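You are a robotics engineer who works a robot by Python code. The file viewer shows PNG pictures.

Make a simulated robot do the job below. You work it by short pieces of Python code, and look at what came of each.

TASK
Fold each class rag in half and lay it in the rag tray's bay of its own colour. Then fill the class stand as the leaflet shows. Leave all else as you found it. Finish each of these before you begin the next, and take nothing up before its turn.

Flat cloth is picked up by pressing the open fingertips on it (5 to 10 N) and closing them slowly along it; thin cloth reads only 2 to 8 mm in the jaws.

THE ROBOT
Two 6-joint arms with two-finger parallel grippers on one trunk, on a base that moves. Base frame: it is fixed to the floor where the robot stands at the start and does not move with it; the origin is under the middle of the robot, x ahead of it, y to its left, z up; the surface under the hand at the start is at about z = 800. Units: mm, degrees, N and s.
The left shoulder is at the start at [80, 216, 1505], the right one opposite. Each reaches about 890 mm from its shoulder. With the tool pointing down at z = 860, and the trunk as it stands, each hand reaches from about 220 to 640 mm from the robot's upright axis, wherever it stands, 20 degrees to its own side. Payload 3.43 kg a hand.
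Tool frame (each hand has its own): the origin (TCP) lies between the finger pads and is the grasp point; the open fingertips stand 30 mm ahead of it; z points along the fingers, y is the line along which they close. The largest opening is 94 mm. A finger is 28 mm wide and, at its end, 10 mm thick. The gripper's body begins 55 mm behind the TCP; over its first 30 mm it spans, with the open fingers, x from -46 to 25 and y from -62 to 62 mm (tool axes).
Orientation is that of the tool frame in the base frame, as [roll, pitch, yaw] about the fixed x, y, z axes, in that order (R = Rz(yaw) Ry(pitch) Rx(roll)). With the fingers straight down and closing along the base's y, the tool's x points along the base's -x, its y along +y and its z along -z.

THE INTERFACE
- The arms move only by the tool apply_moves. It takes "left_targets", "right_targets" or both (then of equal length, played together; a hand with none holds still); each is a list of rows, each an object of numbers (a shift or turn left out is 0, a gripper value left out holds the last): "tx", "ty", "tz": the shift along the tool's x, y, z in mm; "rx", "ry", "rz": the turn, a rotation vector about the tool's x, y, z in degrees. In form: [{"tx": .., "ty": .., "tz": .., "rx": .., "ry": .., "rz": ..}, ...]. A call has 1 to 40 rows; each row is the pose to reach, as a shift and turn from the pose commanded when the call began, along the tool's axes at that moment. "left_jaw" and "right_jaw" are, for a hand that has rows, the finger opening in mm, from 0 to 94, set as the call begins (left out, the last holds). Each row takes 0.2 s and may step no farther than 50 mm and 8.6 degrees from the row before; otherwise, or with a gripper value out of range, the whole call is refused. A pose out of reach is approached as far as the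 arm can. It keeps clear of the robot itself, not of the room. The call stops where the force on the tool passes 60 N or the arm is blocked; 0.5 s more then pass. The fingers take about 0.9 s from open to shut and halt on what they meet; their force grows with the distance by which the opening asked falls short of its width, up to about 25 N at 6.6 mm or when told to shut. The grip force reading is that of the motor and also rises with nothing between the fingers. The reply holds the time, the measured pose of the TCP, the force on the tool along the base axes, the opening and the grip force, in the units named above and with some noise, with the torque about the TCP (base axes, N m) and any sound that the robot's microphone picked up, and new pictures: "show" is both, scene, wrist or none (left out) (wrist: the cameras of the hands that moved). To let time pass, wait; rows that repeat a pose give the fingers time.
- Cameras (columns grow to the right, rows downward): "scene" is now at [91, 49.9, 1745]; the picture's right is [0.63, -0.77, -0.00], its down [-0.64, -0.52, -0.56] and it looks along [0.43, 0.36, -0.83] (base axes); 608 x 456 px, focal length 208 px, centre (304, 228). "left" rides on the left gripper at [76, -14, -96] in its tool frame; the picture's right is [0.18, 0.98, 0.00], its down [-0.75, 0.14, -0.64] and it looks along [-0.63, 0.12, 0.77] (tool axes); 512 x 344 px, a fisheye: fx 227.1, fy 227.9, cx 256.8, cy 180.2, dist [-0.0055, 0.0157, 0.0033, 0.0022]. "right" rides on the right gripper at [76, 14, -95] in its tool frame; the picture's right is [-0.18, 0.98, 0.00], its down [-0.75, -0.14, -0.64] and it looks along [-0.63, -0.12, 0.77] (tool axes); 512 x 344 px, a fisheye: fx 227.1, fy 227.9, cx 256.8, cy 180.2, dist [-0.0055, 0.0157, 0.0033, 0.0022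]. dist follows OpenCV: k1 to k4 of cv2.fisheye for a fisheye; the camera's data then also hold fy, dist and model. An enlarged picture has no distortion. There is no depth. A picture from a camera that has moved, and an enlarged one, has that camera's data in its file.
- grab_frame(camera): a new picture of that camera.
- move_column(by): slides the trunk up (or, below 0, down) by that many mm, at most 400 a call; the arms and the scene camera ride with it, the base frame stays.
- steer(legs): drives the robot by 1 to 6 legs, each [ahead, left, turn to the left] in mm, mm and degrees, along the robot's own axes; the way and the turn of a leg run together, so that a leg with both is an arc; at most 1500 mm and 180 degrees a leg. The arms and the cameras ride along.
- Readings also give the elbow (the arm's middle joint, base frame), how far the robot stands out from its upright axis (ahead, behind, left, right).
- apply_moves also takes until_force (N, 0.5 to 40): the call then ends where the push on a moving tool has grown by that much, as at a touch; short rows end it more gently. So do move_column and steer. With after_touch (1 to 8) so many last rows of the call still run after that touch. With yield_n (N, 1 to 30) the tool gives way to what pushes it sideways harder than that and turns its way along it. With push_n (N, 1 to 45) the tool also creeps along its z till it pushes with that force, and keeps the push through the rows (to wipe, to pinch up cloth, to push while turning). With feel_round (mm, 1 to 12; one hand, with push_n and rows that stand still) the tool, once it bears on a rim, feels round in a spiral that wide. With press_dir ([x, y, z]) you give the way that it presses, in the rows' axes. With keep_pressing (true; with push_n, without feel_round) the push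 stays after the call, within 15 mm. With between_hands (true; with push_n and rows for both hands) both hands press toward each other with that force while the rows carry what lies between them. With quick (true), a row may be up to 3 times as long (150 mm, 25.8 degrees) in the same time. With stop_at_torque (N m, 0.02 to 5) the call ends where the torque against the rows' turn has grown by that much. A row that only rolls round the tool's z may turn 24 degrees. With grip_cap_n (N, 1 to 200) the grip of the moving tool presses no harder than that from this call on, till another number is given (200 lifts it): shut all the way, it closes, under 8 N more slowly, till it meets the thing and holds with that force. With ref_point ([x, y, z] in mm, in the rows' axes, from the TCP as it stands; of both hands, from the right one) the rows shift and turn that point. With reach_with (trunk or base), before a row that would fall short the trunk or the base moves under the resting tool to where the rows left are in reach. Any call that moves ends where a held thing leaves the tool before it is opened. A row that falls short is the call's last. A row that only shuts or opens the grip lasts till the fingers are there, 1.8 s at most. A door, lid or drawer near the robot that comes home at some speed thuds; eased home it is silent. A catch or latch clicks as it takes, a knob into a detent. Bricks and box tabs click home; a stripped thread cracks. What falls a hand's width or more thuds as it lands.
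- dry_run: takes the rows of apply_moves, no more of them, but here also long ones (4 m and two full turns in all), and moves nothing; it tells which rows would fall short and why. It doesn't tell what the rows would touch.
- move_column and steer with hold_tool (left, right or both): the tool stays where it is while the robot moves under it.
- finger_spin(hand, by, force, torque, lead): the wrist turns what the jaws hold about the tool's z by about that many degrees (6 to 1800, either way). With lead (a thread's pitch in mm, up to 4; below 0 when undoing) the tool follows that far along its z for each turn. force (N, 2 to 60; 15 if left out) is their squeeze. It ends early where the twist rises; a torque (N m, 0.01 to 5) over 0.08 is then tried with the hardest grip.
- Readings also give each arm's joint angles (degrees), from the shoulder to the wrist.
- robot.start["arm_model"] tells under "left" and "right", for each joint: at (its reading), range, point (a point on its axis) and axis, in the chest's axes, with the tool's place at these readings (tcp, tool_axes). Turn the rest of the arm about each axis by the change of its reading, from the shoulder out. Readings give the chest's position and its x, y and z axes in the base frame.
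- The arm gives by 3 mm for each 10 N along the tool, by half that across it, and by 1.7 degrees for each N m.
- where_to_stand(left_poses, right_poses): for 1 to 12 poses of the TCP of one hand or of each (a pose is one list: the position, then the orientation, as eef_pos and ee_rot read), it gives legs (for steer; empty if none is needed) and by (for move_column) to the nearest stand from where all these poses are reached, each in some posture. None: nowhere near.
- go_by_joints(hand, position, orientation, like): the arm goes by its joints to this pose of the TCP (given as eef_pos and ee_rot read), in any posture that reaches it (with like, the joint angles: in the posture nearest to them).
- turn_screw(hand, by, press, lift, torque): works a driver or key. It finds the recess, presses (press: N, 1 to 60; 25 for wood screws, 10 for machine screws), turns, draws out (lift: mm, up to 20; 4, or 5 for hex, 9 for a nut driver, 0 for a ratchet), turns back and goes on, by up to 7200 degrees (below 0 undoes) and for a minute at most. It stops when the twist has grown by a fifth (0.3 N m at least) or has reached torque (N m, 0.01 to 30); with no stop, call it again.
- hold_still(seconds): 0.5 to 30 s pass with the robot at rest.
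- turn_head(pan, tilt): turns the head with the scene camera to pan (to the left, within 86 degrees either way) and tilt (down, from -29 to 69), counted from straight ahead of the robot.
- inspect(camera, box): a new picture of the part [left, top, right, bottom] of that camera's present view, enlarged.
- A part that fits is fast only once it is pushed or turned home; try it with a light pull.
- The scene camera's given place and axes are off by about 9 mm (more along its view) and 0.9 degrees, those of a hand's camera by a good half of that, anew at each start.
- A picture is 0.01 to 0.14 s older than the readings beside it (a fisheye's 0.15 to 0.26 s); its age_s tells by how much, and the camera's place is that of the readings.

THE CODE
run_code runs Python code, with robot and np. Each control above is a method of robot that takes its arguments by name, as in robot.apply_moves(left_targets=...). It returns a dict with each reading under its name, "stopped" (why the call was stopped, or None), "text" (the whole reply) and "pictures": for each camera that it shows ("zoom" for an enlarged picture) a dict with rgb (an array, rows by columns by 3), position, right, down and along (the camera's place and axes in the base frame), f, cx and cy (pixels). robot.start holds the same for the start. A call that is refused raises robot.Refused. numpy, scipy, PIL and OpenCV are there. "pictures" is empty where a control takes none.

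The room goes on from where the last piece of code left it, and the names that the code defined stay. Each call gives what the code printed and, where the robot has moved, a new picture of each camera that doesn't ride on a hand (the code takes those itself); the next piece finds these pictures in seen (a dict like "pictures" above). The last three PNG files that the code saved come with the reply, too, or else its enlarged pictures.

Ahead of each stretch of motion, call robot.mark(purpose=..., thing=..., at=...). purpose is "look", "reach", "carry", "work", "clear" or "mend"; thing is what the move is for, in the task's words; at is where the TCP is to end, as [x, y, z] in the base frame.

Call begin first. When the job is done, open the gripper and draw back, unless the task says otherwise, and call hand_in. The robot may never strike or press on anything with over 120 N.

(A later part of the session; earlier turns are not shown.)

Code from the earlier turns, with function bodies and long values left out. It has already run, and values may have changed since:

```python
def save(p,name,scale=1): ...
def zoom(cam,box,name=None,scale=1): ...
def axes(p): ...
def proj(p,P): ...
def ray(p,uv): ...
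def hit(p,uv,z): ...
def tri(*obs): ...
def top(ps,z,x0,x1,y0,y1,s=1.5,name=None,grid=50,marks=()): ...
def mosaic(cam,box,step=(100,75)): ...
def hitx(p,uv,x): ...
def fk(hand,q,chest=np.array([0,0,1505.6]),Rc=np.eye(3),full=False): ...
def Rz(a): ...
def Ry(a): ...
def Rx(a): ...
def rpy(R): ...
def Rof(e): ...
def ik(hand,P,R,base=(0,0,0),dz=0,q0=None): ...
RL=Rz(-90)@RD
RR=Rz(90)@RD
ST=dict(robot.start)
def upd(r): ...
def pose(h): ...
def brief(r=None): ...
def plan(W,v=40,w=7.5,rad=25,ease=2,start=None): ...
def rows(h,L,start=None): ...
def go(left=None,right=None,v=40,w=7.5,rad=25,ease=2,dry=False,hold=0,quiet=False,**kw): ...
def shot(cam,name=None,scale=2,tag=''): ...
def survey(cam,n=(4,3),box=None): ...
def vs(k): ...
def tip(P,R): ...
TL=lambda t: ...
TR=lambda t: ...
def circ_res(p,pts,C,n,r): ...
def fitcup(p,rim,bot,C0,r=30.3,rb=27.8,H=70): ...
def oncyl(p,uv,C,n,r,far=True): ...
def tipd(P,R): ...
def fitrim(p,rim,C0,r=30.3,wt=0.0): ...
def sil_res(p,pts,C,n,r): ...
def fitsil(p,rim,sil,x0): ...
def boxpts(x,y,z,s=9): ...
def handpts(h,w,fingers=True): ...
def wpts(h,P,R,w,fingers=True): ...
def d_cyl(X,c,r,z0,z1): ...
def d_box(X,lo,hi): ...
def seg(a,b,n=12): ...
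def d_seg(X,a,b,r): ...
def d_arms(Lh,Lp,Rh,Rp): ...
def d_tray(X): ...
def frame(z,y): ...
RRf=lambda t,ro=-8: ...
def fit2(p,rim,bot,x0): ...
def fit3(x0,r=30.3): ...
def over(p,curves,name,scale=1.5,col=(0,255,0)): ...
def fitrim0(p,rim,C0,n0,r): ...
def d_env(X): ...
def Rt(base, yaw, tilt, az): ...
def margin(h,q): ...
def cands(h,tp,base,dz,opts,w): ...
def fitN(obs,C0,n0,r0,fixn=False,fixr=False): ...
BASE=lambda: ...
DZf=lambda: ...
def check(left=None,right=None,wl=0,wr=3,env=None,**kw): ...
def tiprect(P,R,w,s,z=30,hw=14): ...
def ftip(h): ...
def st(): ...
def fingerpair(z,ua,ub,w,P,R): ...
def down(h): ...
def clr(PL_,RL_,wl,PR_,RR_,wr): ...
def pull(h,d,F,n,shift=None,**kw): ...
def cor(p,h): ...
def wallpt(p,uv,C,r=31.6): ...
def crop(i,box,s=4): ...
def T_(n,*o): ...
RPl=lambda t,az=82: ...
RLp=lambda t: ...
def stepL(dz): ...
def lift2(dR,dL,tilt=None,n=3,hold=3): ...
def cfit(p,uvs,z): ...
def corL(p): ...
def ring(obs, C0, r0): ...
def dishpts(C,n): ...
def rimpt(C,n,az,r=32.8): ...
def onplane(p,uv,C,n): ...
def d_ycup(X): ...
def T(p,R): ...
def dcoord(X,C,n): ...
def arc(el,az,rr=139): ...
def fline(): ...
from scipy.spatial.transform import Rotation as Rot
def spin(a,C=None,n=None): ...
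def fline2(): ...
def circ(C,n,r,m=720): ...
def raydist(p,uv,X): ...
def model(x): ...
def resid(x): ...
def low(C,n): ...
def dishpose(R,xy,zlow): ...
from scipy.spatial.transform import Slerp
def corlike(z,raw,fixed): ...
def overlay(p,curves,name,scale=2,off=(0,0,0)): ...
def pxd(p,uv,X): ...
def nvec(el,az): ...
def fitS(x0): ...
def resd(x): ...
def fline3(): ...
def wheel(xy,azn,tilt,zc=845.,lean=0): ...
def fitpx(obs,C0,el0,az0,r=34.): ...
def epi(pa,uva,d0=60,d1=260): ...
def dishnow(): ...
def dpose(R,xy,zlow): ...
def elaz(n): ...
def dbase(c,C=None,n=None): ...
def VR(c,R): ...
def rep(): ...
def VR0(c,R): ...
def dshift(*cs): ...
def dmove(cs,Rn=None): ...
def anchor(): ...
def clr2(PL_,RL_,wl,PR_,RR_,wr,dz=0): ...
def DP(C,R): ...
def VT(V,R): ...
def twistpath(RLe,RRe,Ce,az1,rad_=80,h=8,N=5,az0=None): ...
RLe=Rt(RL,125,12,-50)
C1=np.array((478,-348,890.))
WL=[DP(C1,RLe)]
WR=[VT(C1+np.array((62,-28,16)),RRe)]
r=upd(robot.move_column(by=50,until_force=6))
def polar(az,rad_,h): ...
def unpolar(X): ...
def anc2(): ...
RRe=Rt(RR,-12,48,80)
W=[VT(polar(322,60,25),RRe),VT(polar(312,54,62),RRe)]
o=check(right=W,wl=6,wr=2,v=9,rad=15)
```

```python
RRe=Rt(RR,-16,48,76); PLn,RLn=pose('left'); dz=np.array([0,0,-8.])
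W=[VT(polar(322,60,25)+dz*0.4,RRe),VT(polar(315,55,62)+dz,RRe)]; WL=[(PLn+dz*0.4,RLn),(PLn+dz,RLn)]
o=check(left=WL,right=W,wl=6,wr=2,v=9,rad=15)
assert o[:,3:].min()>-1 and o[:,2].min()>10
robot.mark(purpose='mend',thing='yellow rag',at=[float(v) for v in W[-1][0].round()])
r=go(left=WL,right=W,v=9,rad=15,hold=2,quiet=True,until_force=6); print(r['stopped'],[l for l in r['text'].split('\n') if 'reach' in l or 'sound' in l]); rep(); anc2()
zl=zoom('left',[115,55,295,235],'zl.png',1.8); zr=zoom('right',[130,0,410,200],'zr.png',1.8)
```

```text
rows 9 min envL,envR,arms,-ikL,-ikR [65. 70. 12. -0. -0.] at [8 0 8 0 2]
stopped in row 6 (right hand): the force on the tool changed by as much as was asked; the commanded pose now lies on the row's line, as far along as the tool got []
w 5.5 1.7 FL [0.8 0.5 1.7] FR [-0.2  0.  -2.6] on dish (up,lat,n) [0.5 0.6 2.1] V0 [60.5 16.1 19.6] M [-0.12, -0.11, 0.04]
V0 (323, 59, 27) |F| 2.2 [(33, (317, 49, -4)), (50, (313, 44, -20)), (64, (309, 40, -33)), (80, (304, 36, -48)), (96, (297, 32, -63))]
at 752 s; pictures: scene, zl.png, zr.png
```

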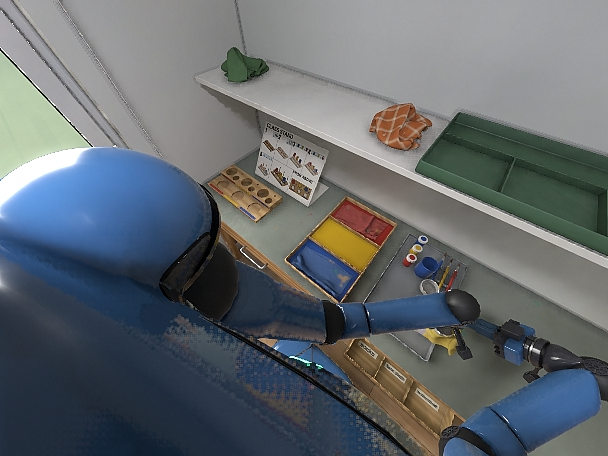

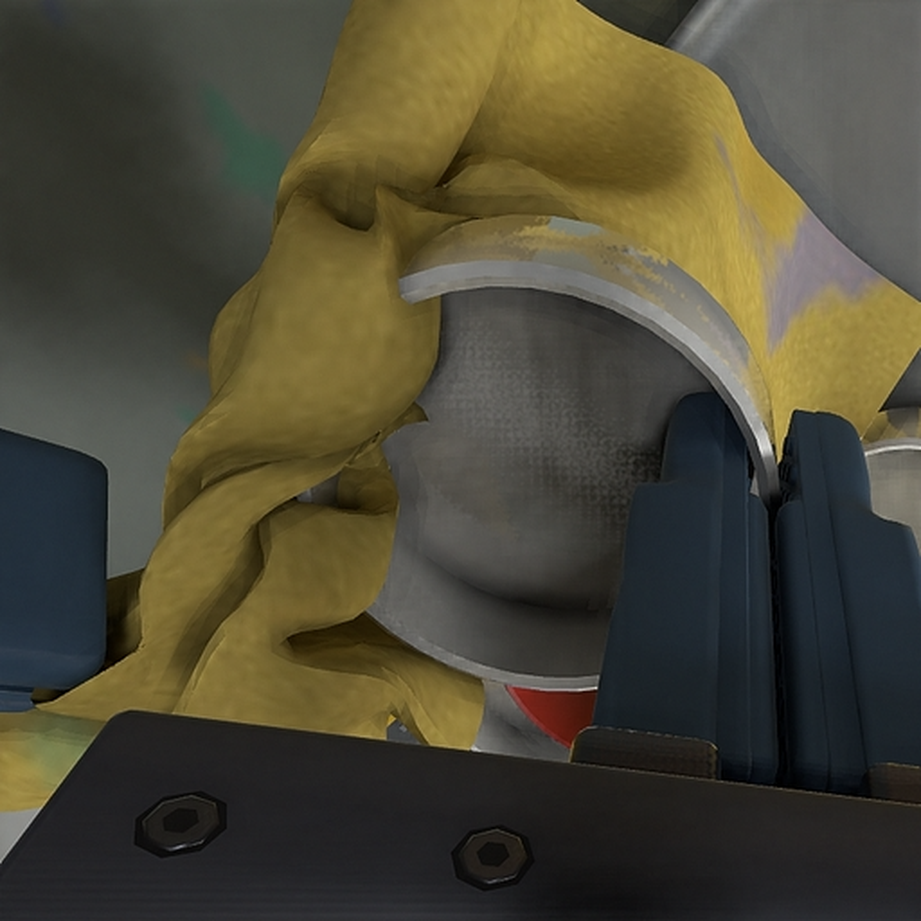

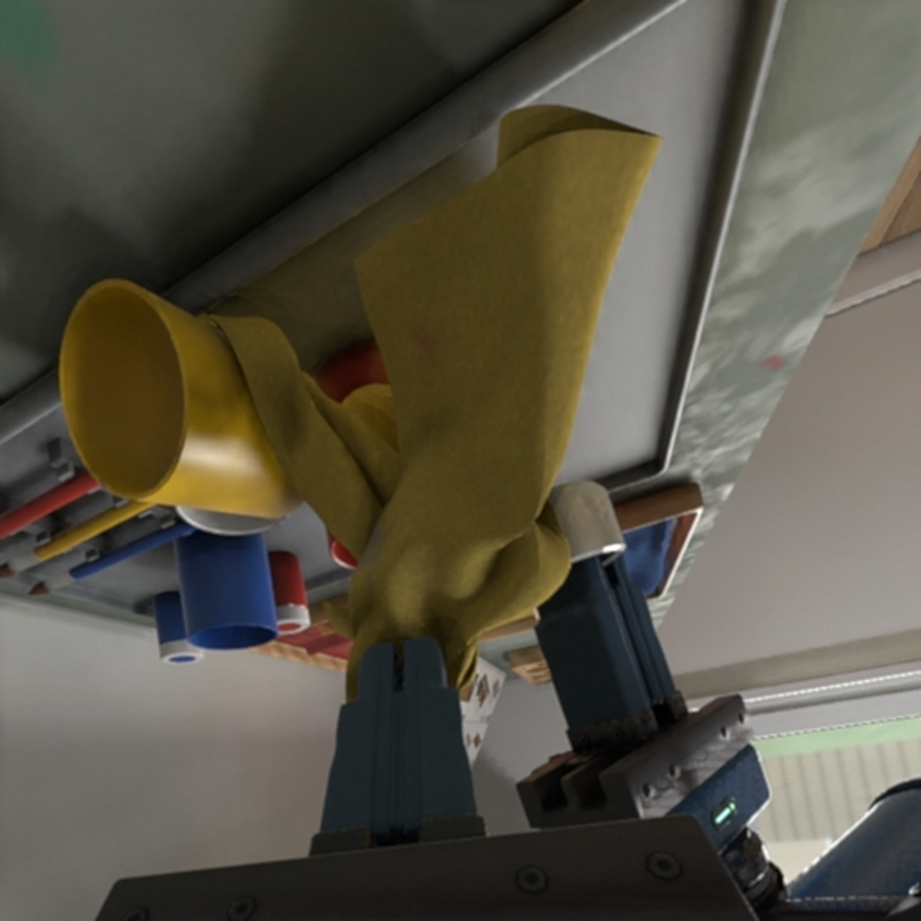

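```python
RRe=Rt(RR,-10,45,80)
W=[VT(polar(305,68,-28),RRe)]
o=check(right=W,wl=6,wr=2,v=20)
robot.mark(purpose='mend',thing='yellow rag',at=[float(v) for v in W[-1][0].round()])
r=go(right=W,v=20,hold=2,quiet=True); print(r['stopped'],r['left_mean force'],r['right_mean force'])
zl=zoom('left',[115,55,295,235],'zl.png',1.5)
P,R=pose('right'); Rv=Rt(RR,0,25,90)
W=[(P,R),(P-45*R[:,2],R),T((545,-470,945),Rv)]
o=check(right=W,wl=6,wr=30,v=25)
robot.mark(purpose='clear',thing='yellow rag',at=[float(v) for v in W[-1][0].round()])
r=go(right=[(P,R)],hold=1,right_jaw=26,quiet=True)
r=go(right=W[1:],v=25,quiet=True,until_force=5); print(r['stopped'],r['left_wrist_force'],r['right_wrist_force'])
pl=shot('left','l.png',2); pr=shot('right','r.png',2)
```

```text
rows 5 min envL,envR,arms,-ikL,-ikR [70. 74. 37. -0. -0.] at [0 4 0 0 3]
None [0.33, -0.38, -0.93] [-0.23, 0.48, 0.42]
rows 7 min envL,envR,arms,-ikL,-ikR [70. 83. 67. -0. -0.] at [0 0 0 0 0]
None [-0.5, 0.0, -0.4] [-0.3, 0.6, -0.5]
at 759 s; pictures: scene, zl.png, l.png, r.png
```

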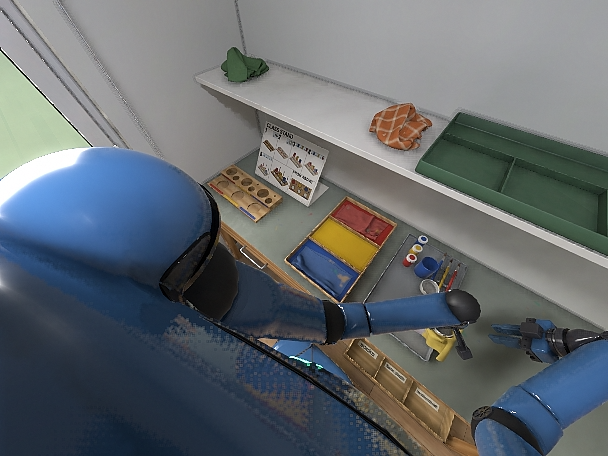

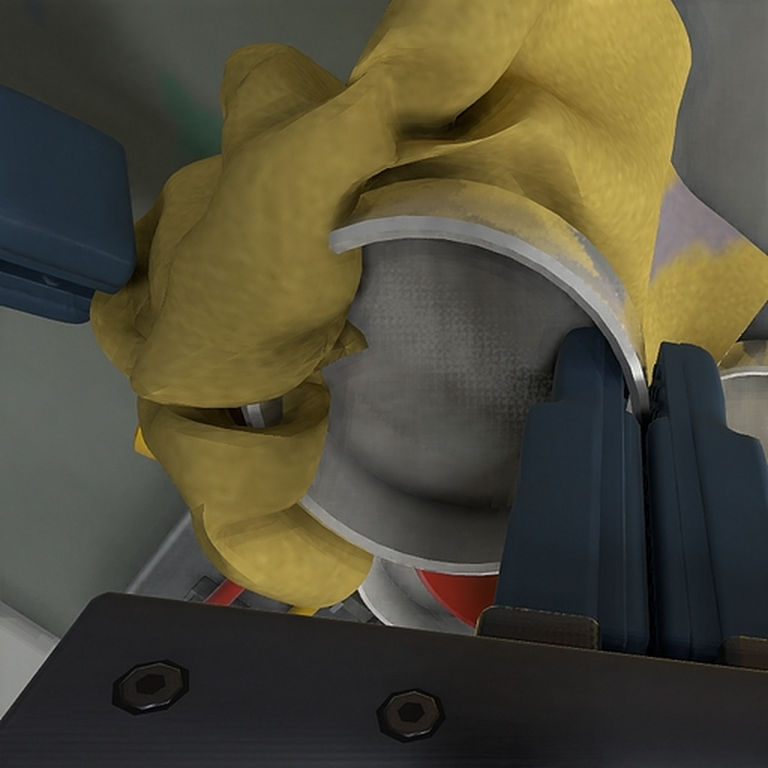

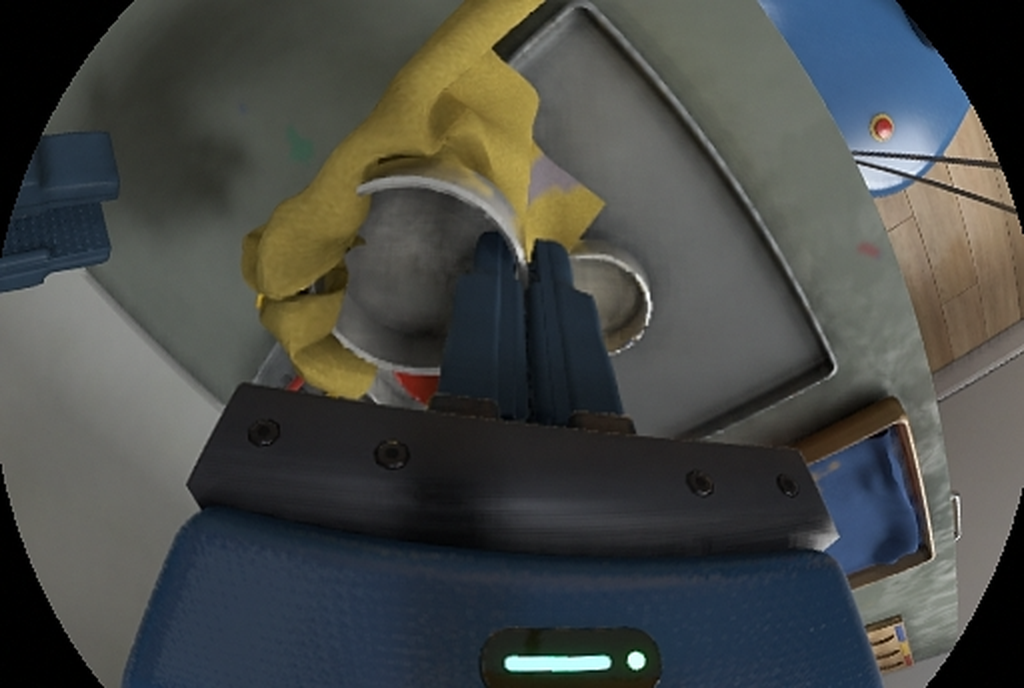

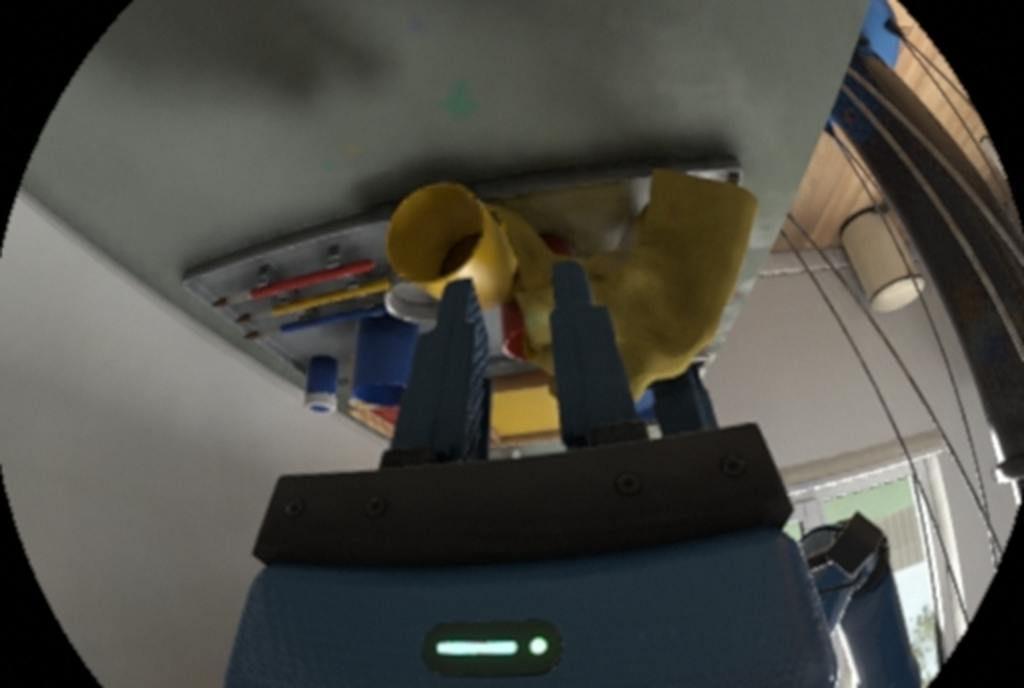

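```python
zr=zoom('right',[185,70,295,180],'zr.png',1.8); zr2=zoom('right',[260,70,400,210],'zr2.png',1.8); zl=zoom('left',[135,85,215,165],'zl.png',1.8)
```

```text
at 759 s; pictures: zr.png, zr2.png, zl.png
```

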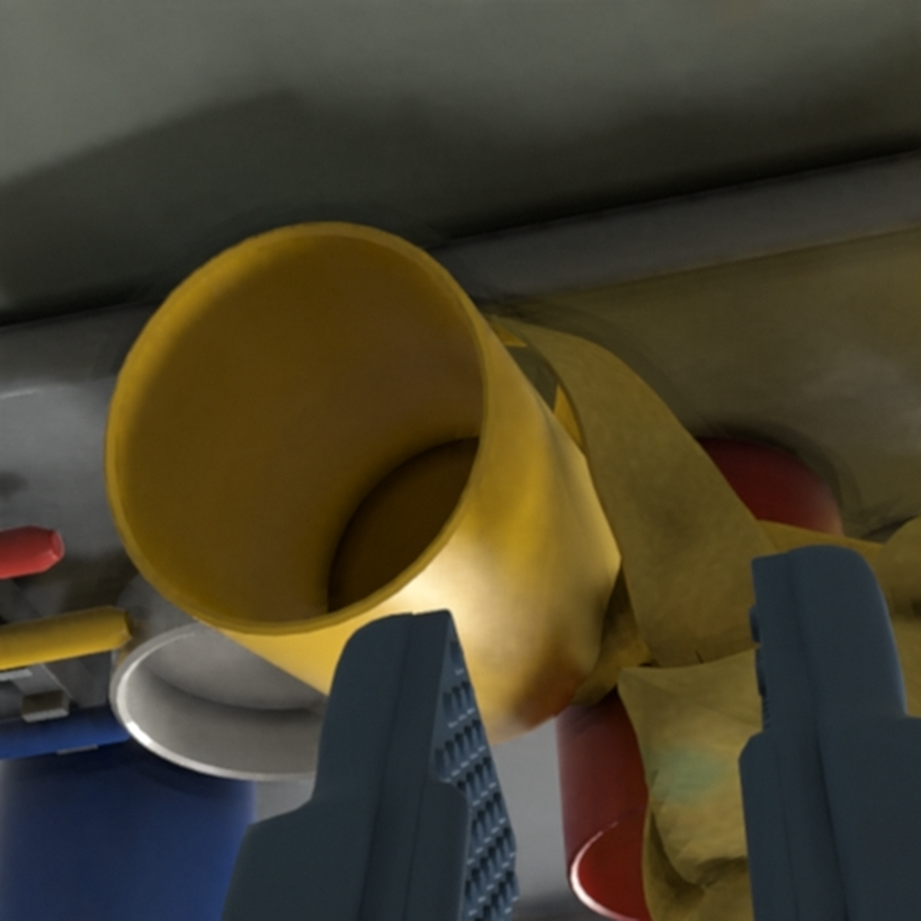

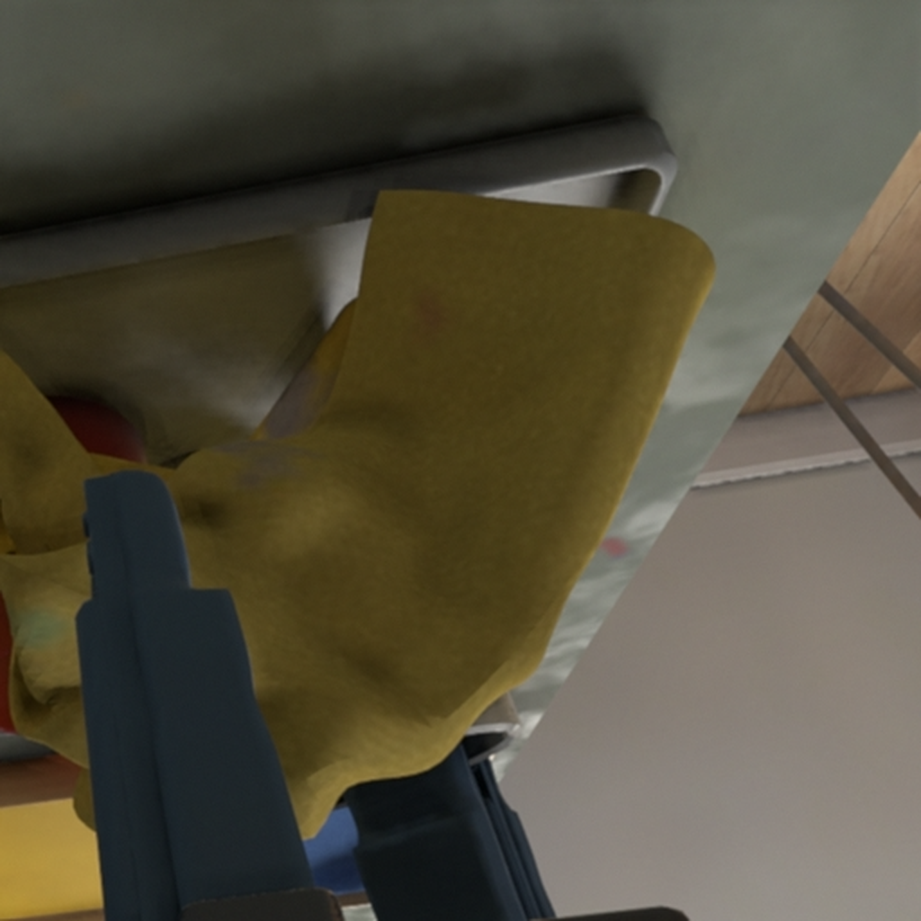

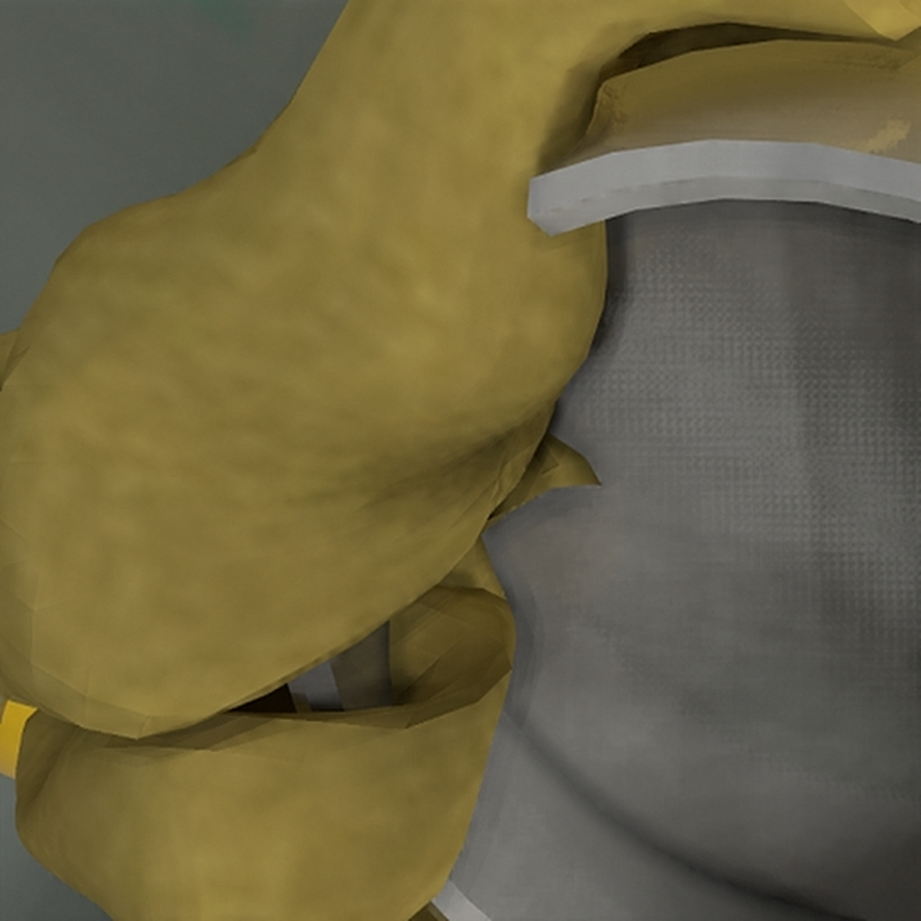

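```python
ps=zoom('scene',[410,310,480,375],'s.png',1.8); zl=zoom('left',[150,0,320,130],'zl.png',1.8); zr2=zoom('right',[260,70,400,210],'zr2.png',1.8); print(ps['rgb'].shape,zl['rgb'].shape)
```

```text
(456, 608, 3) (512, 512, 3)
at 759 s; pictures: s.png, zl.png, zr2.png
```

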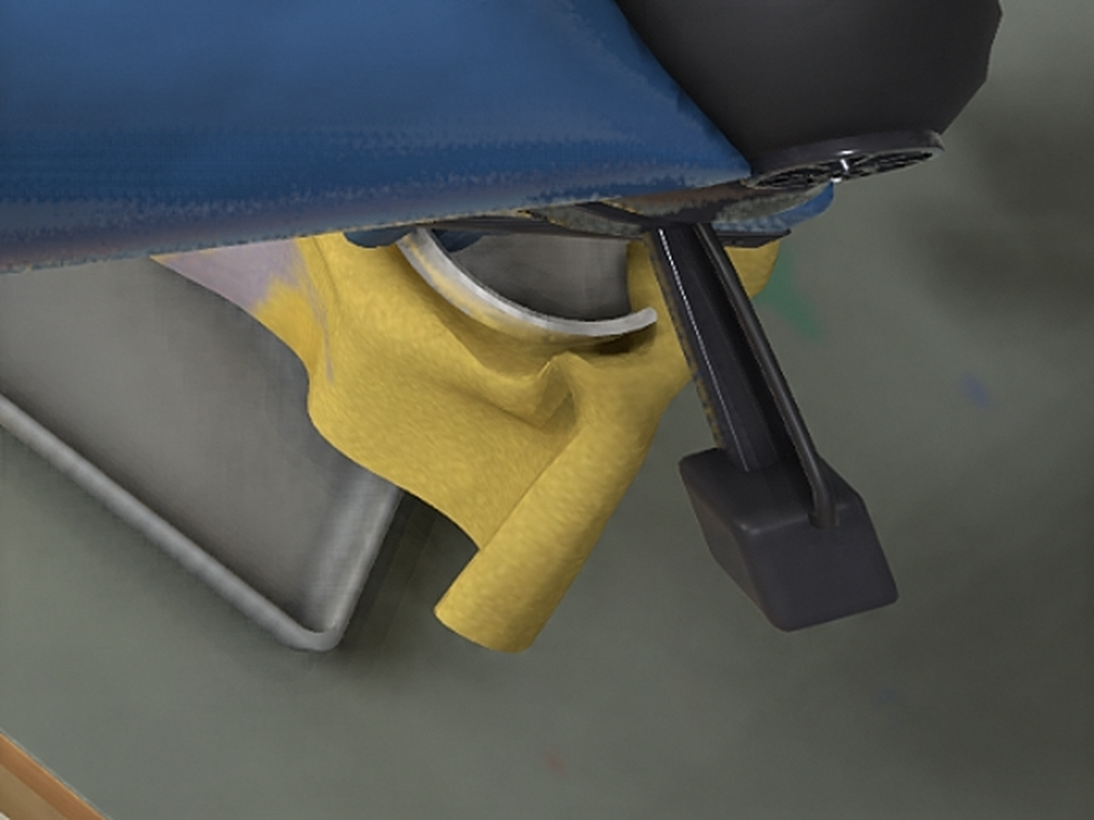

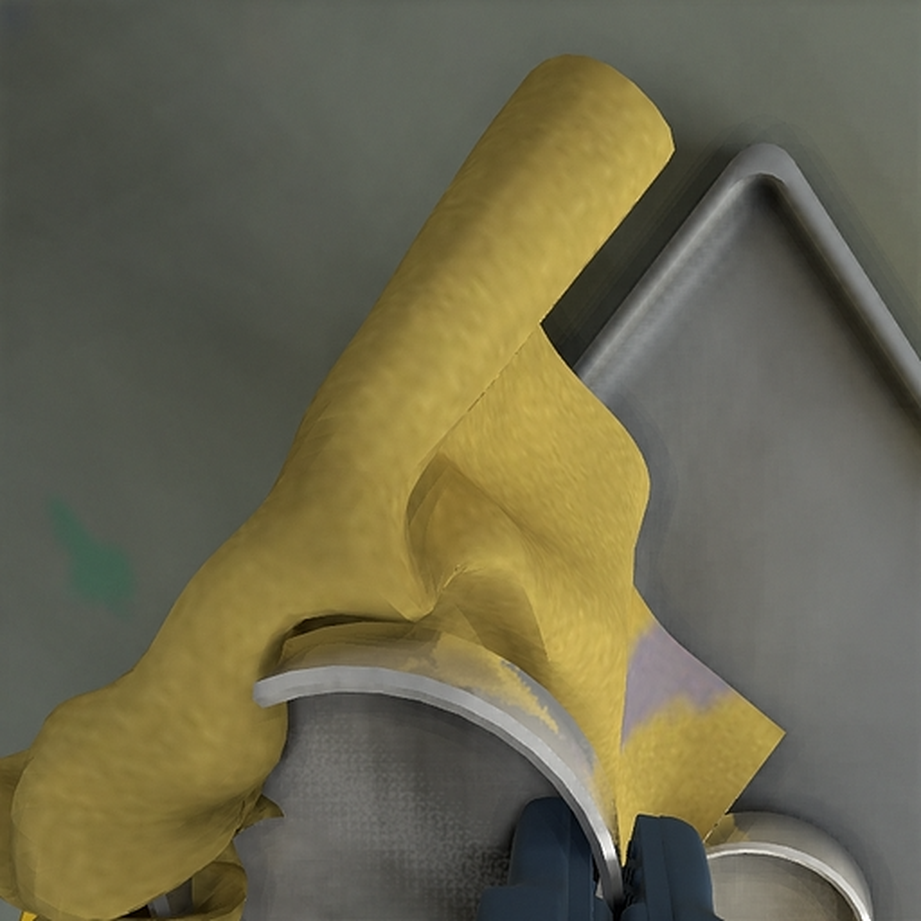

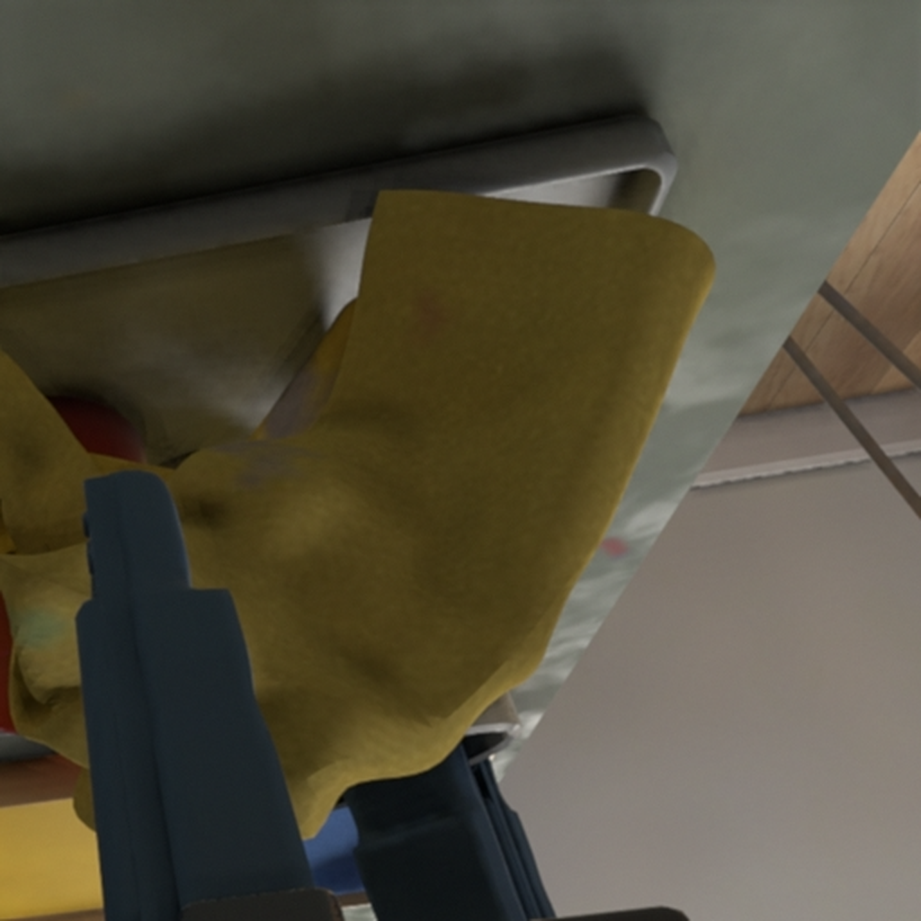

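```python
zlc=cor(zl,'left'); zrc=cor(zr2,'right')
def t2(a,b):
    X,e=tri((zlc,np.array(a)/1.8),(zrc,np.array(b)/1.8)); print(a,b,X.round(0),np.round(e[0],1),unpolar(X)); return X
t2((575,56),(712,265)); t2((600,62),(712,265)); t2((670,148),(712,265)); t2((783,732),(350,302))
cur=[(epi(zrc,np.array(u)/1.8,100,330),c) for u,c in [((712,265),'red'),((630,480),'lime'),((540,670),'blue'),((440,760),'cyan'),((315,835),'magenta'),((380,192),'white'),((310,430),'black')]]
overlay(zlc,cur,'a.png',1.8)
uy=np.array([(105,455),(125,360),(190,275),(320,222),(420,255),(480,335),(487,430),(460,525),(390,600),(290,635),(200,620),(130,550)])/1.8
zy=cor(zr,'right')
for az0 in (280,320):
  for el0 in(-30,20):
    x,e=fitpx([(zy,uy)],np.array([590,-410,835.]),el0,az0,r=30.); print(x.round(0),e.round(1))
```

```text
(575, 56) (712, 265) [ 406. -409.  860.] 1.4 (208, 91, -82)
(600, 62) (712, 265) [ 404. -406.  858.] 1.5 (206, 91, -83)
(670, 148) (712, 265) [ 401. -396.  850.] 1.4 (198, 90, -89)
(783, 732) (350, 302) [ 453. -303.  766.] 11.2 (118, 89, -159)
[ 595. -418.  858.   19.  279.] 1.5
[ 595. -418.  858.   19.  279.] 1.5
[ 592. -416.  859.  -53.  385.] 1.5
[ 592. -416.  859.   53.  205.] 2.3
at 759 s; pictures: a.png
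```

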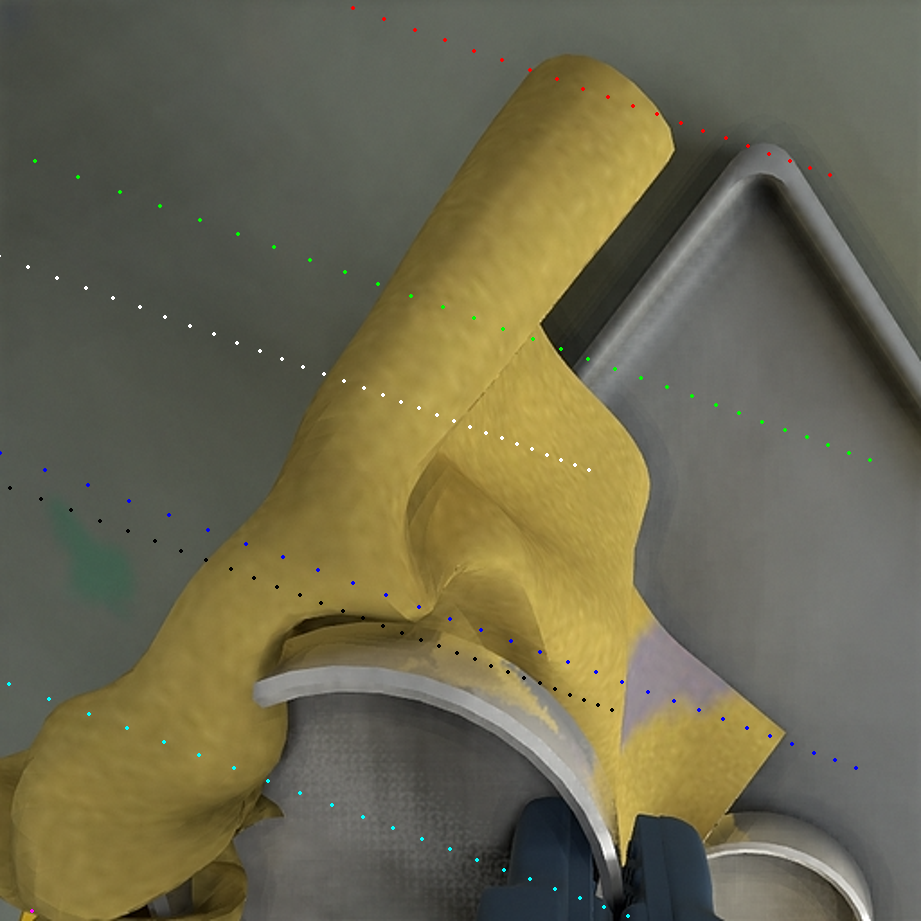

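```python
YA=np.array([583,-343,832.]); YB=np.array([595,-418,858.]); CRd=np.array([548,-280.])
Rv=Rt(RR,9,12,99); W=[T((598,-432,925),Rv)]
o=check(right=W,wl=6,wr=84,v=25)
robot.mark(purpose='mend',thing='yellow cup',at=[float(v) for v in W[-1][0].round()])
r=go(right=W,v=25,right_jaw=84,quiet=True); print(r['stopped'])
zy0=zy; pr=shot('right','r.png',2); zr=zoom('right',[170,60,350,240],'zr.png',2)
```

```text
rows 5 min envL,envR,arms,-ikL,-ikR [60. 53. 41. -0. -0.] at [0 4 4 0 2]
None
at 760 s; pictures: scene, r.png, zr.png
```

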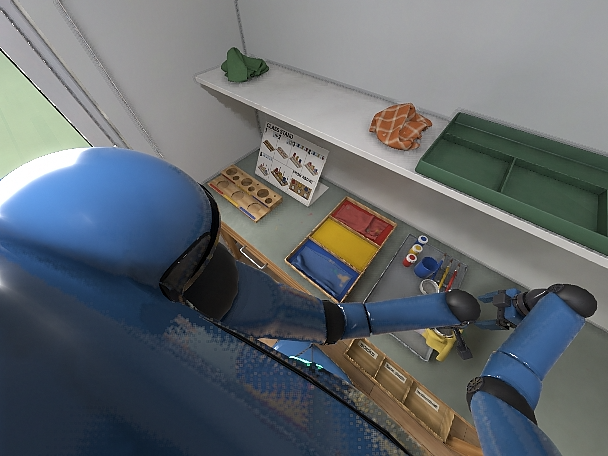

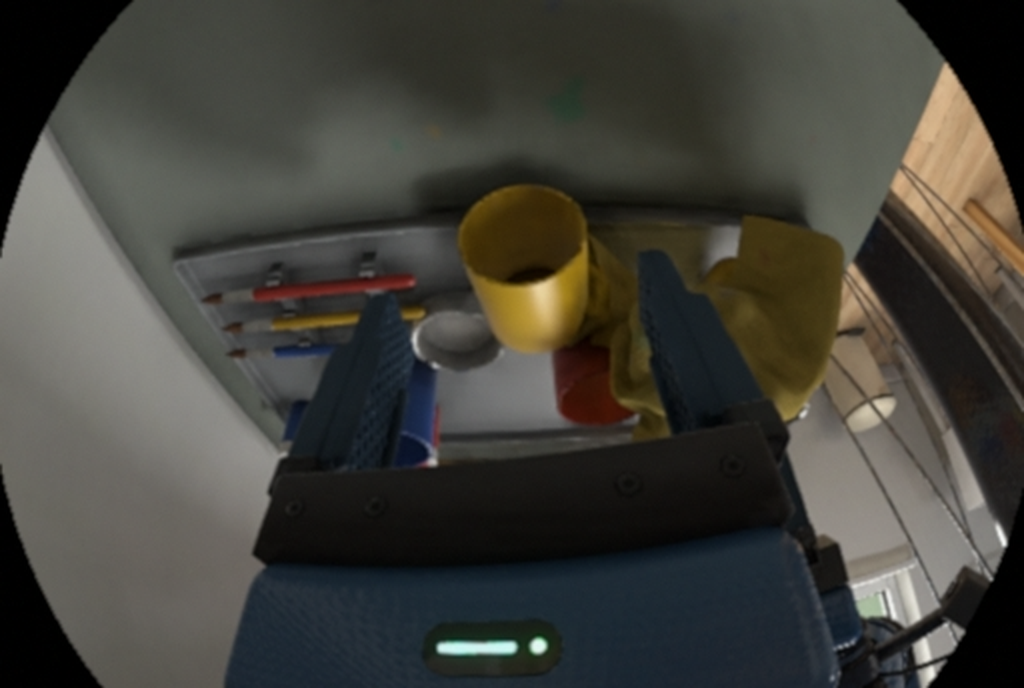

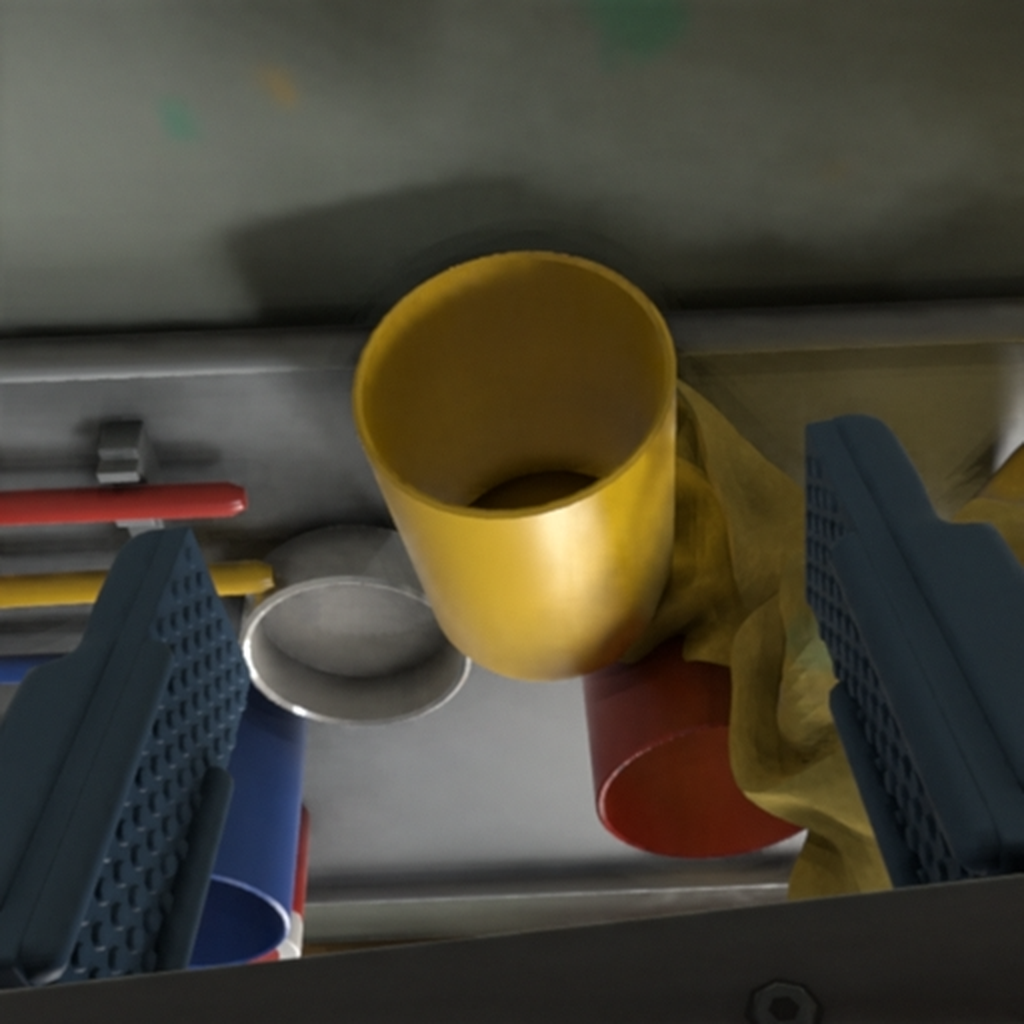

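```python
zrc=cor(zr,'right')
uy2=np.array([(353,400),(372,335),(430,280),(530,251),(610,268),(660,315),(679,380),(665,435),(600,495),(500,518),(430,505),(375,460)])/2
x,e=fitpx([(zy0,uy),(zrc,uy2)],np.array([595,-418,858.]),19,279,r=30.); print(x.round(1),e.round(1)); MY,aY=x[:3],nvec(*x[3:]); print('base',(MY-80*aY).round(0))
x,e=fitpx([(zrc,uy2)],np.array([595,-418,858.]),19,279,r=30.); print(x.round(1),e.round(1))
ur=np.array([(596,805),(615,765),(670,735),(720,724),(610,835),(670,856),(740,855),(800,833)])/2
print(cfit(zrc,ur,884))
overlay(zrc,[(circ(MY,aY,30,60),'red'),(circ(MY-80*aY,aY,24.5,60),'blue')],'a.png',2)
```

```text
[ 595.  -414.5  855.9   19.3  276.8] 6.3
base [ 586. -340.  829.]
[ 594.3 -416.4  860.9   15.5  275.8] 0.9
(array([ 545.8, -307.9]), np.float64(30.7), np.float64(0.7))
at 760 s; pictures: a.png
```

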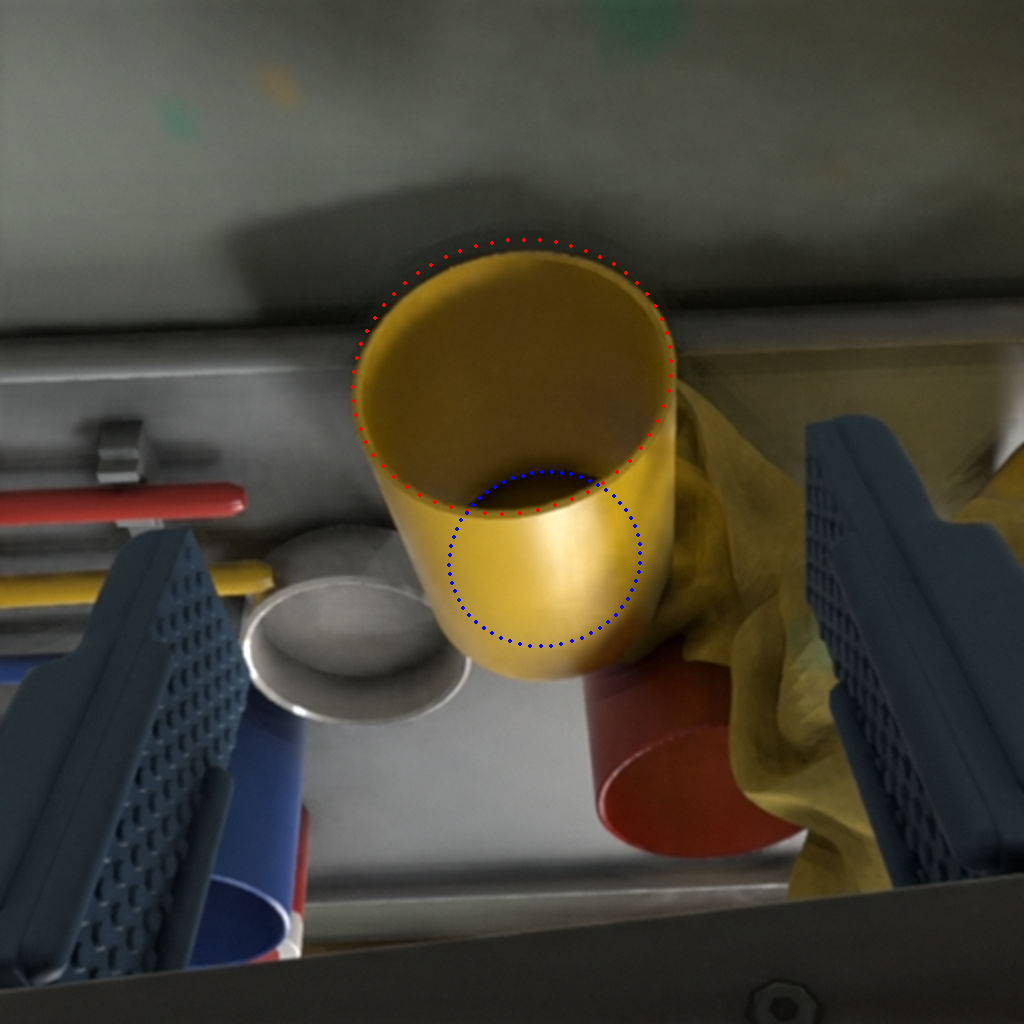

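```python
MY=np.array([595,-415,857.]); aY=nvec(17,276.5); CRd=np.array([546,-308.]); YA=MY-80*aY; YB=MY.copy()
Rg=Rt(RR,6.5,45,96.5); Gp=MY-14*aY
W=[T(Gp-38*Rg[:,2],Rg),T(Gp+14*Rg[:,2],Rg)]
o=check(right=W,wl=6,wr=82,v=18,env=d_tray)
robot.mark(purpose='mend',thing='yellow cup',at=[float(v) for v in W[-1][0].round()])
r=go(right=W,v=18,rad=15,right_jaw=82,quiet=True); print(r['stopped'],r['right_wrist_force'],ftip('right').round(1))
zr=zoom('right',[150,60,370,260],'zr.png',1.8)
```

```text
rows 10 min envL,envR,arms,-ikL,-ikR [254. 323.  43.  -0. -13.] at [0 9 0 0 9]
None [0.2, 1.1, 0.7] [ 592.3 -423.3  879.4]
at 762 s; pictures: scene, zr.png
```

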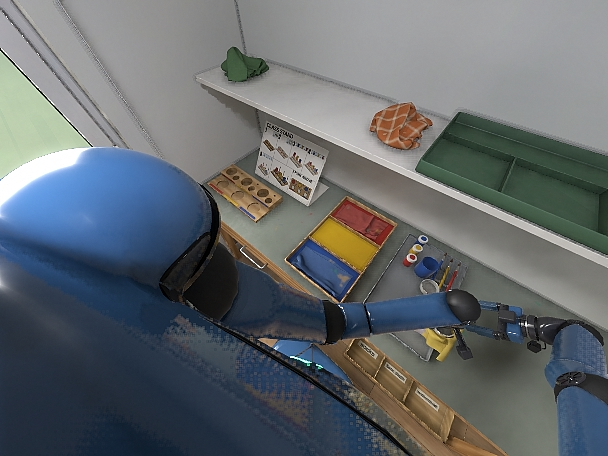

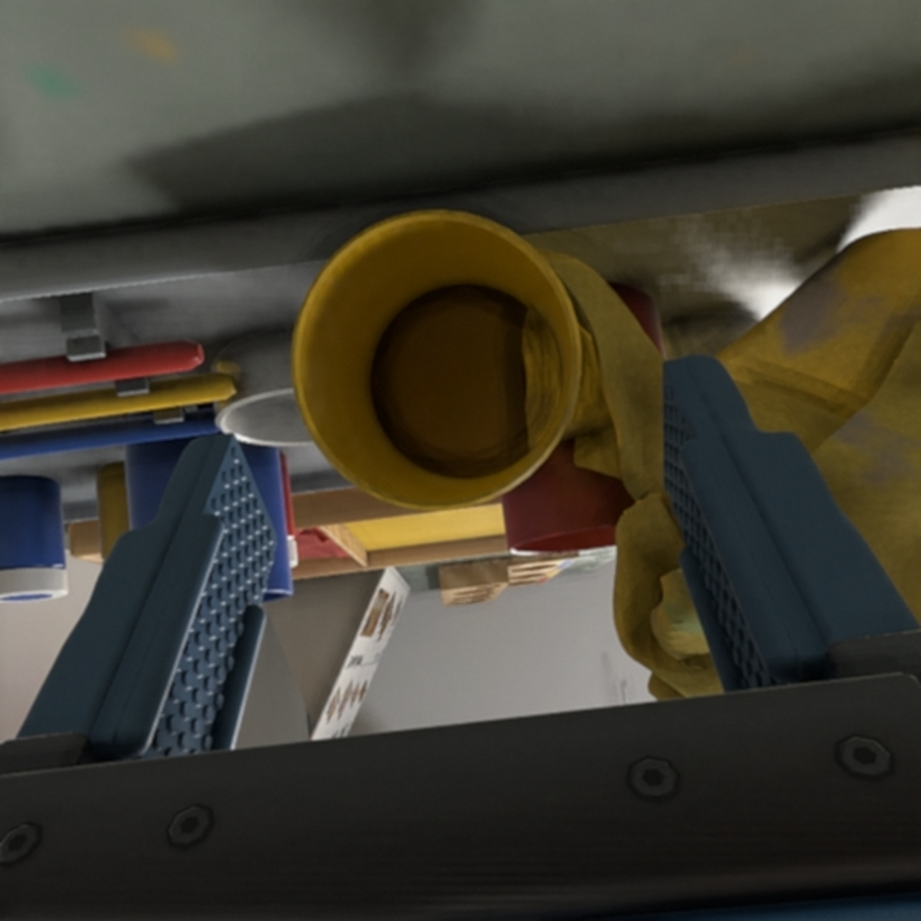

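```python
print(ST['right_joint angles'])
for tl in (40,35,30,25):
    Rg=Rt(RR,6.5,tl,96.5); print(tl,clr2(*pose('left'),6,*T(Gp+14*Rg[:,2],Rg),82))
for tl in (-15,-25,-35):
    Rg=Rt(RR,6.5,tl,96.5); print(tl,clr2(*pose('left'),6,*T(np.array((602,-445,868))+14*Rg[:,2],Rg),60))
Rg=Rt(RR,6.5,45,96.5); print(clr2(*pose('left'),6,*T(Gp+14*Rg[:,2],Rg),82,-35))
```

```text
[22.5, 50.8, 0.0, 13.5, 36.9, -89.1, -128.0]
40 {'ik': (0, 1), 'ql': [-46, 24, 0, 79, 1, -92, 80], 'qr': [19, 49, 0, 12, 36, -82, -127], 'env': (49, 11), 'arms': 88}
35 {'ik': (0, 0), 'ql': [-46, 24, 0, 79, 1, -92, 80], 'qr': [17, 39, 0, 33, 32, -89, -119], 'env': (49, 11), 'arms': 59}
30 {'ik': (0, 0), 'ql': [-46, 24, 0, 79, 1, -92, 80], 'qr': [16, 36, 0, 42, 28, -90, -115], 'env': (49, 11), 'arms': 42}
25 {'ik': (0, 0), 'ql': [-46, 24, 0, 79, 1, -92, 80], 'qr': [14, 33, 0, 48, 23, -90, -112], 'env': (49, 11), 'arms': 30}
-15 {'ik': (0, 0), 'ql': [-46, 24, 0, 79, 1, -92, 80], 'qr': [3, 27, 0, 64, -15, -88, -99], 'env': (49, 18), 'arms': -19}
-25 {'ik': (0, 0), 'ql': [-46, 24, 0, 79, 1, -92, 80], 'qr': [-1, 26, 0, 63, -25, -87, -94], 'env': (49, 15), 'arms': -38}
-35 {'ik': (0, 0), 'ql': [-46, 24, 0, 79, 1, -92, 80], 'qr': [-5, 26, 0, 59, -35, -85, -88], 'env': (49, 11), 'arms': -45}
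{'ik': (0, 0), 'ql': [-46, 26, 0, 84, 1, -97, 80], 'qr': [20, 43, 0, 28, 39, -94, -122], 'env': (49, 11), 'arms': 62}
at 762 s; pictures: none, as the robot has not moved
```

```python
for C_,RLe in [((505,-335,925),Rt(RL,100,12,-50)),((500,-335,925),Rt(RL,95,22,-65)),((495,-340,922),Rt(RL,90,28,-70))]:
  for tl,yw in [(-18,6.5),(-18,20),(-25,25)]:
    Rg=Rt(RR,yw,tl,90+yw); a=clr2(*DP(C_,RLe),6,*T(np.array((604,-445,868))+14*Rg[:,2],Rg),60); print(C_,tl,yw,a['ik'],a['env'],a['arms'])
```

```text
(505, -335, 925) -18 6.5 (0, 0) (15, 17) 1
(505, -335, 925) -18 20 (0, 0) (15, 12) 0
(505, -335, 925) -25 25 (0, 0) (15, 8) -19
(500, -335, 925) -18 6.5 (0, 0) (9, 17) 25
(500, -335, 925) -18 20 (0, 0) (9, 12) 25
(500, -335, 925) -25 25 (0, 0) (9, 8) 5
(495, -340, 922) -18 6.5 (0, 0) (4, 17) 32
(495, -340, 922) -18 20 (0, 0) (4, 12) 31
(495, -340, 922) -25 25 (0, 0) (4, 8) 11
at 762 s; pictures: none, as the robot has not moved
```

```python
Rg=Rt(RR,6.5,34,96.5); RLe=Rt(RL,97,24,-65)
WR=[T(Gp-20*Rg[:,2],Rg),T(Gp+14*Rg[:,2],Rg)]; CL=np.array((486,-348,929.))
PL0,RL0=pose('left'); Rm=Slerp([0,1],Rot.from_matrix([RL0,RLe]))(0.55).as_matrix()
WL=[DP((dishnow()[0]+CL)/2,Rm),DP(CL,RLe)]
o=check(left=WL,right=WR,wl=6,wr=82,v=16,w=5,rad=12,env=d_tray); print(clr(*WL[-1],6,*WR[-1],82))
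assert o[:,3:].min()>-1 and o[:,2].min()>15
r=go(left=WL,right=WR,v=16,w=5,rad=12,quiet=True); print(r['stopped'],r['right_wrist_force'],ftip('right').round(1),[l for l in r['text'].split('\n') if 'reach' in l])
zr=zoom('right',[150,60,370,260],'zr.png',1.8); pl=shot('left','l.png',2)
```

```text
rows 8 min envL,envR,arms,-ikL,-ikR [224. 323.  81.  -0.  -0.] at [7 7 7 3 2]
{'ik': (0, 0), 'elbow': (81, 35), 'env': (19, 11), 'arms': 81, 'zmin': (894, 833)}
None [-0.5, -0.2, -0.6] [ 592.6 -394.   840.6] []
at 764 s; pictures: scene, zr.png, l.png
```

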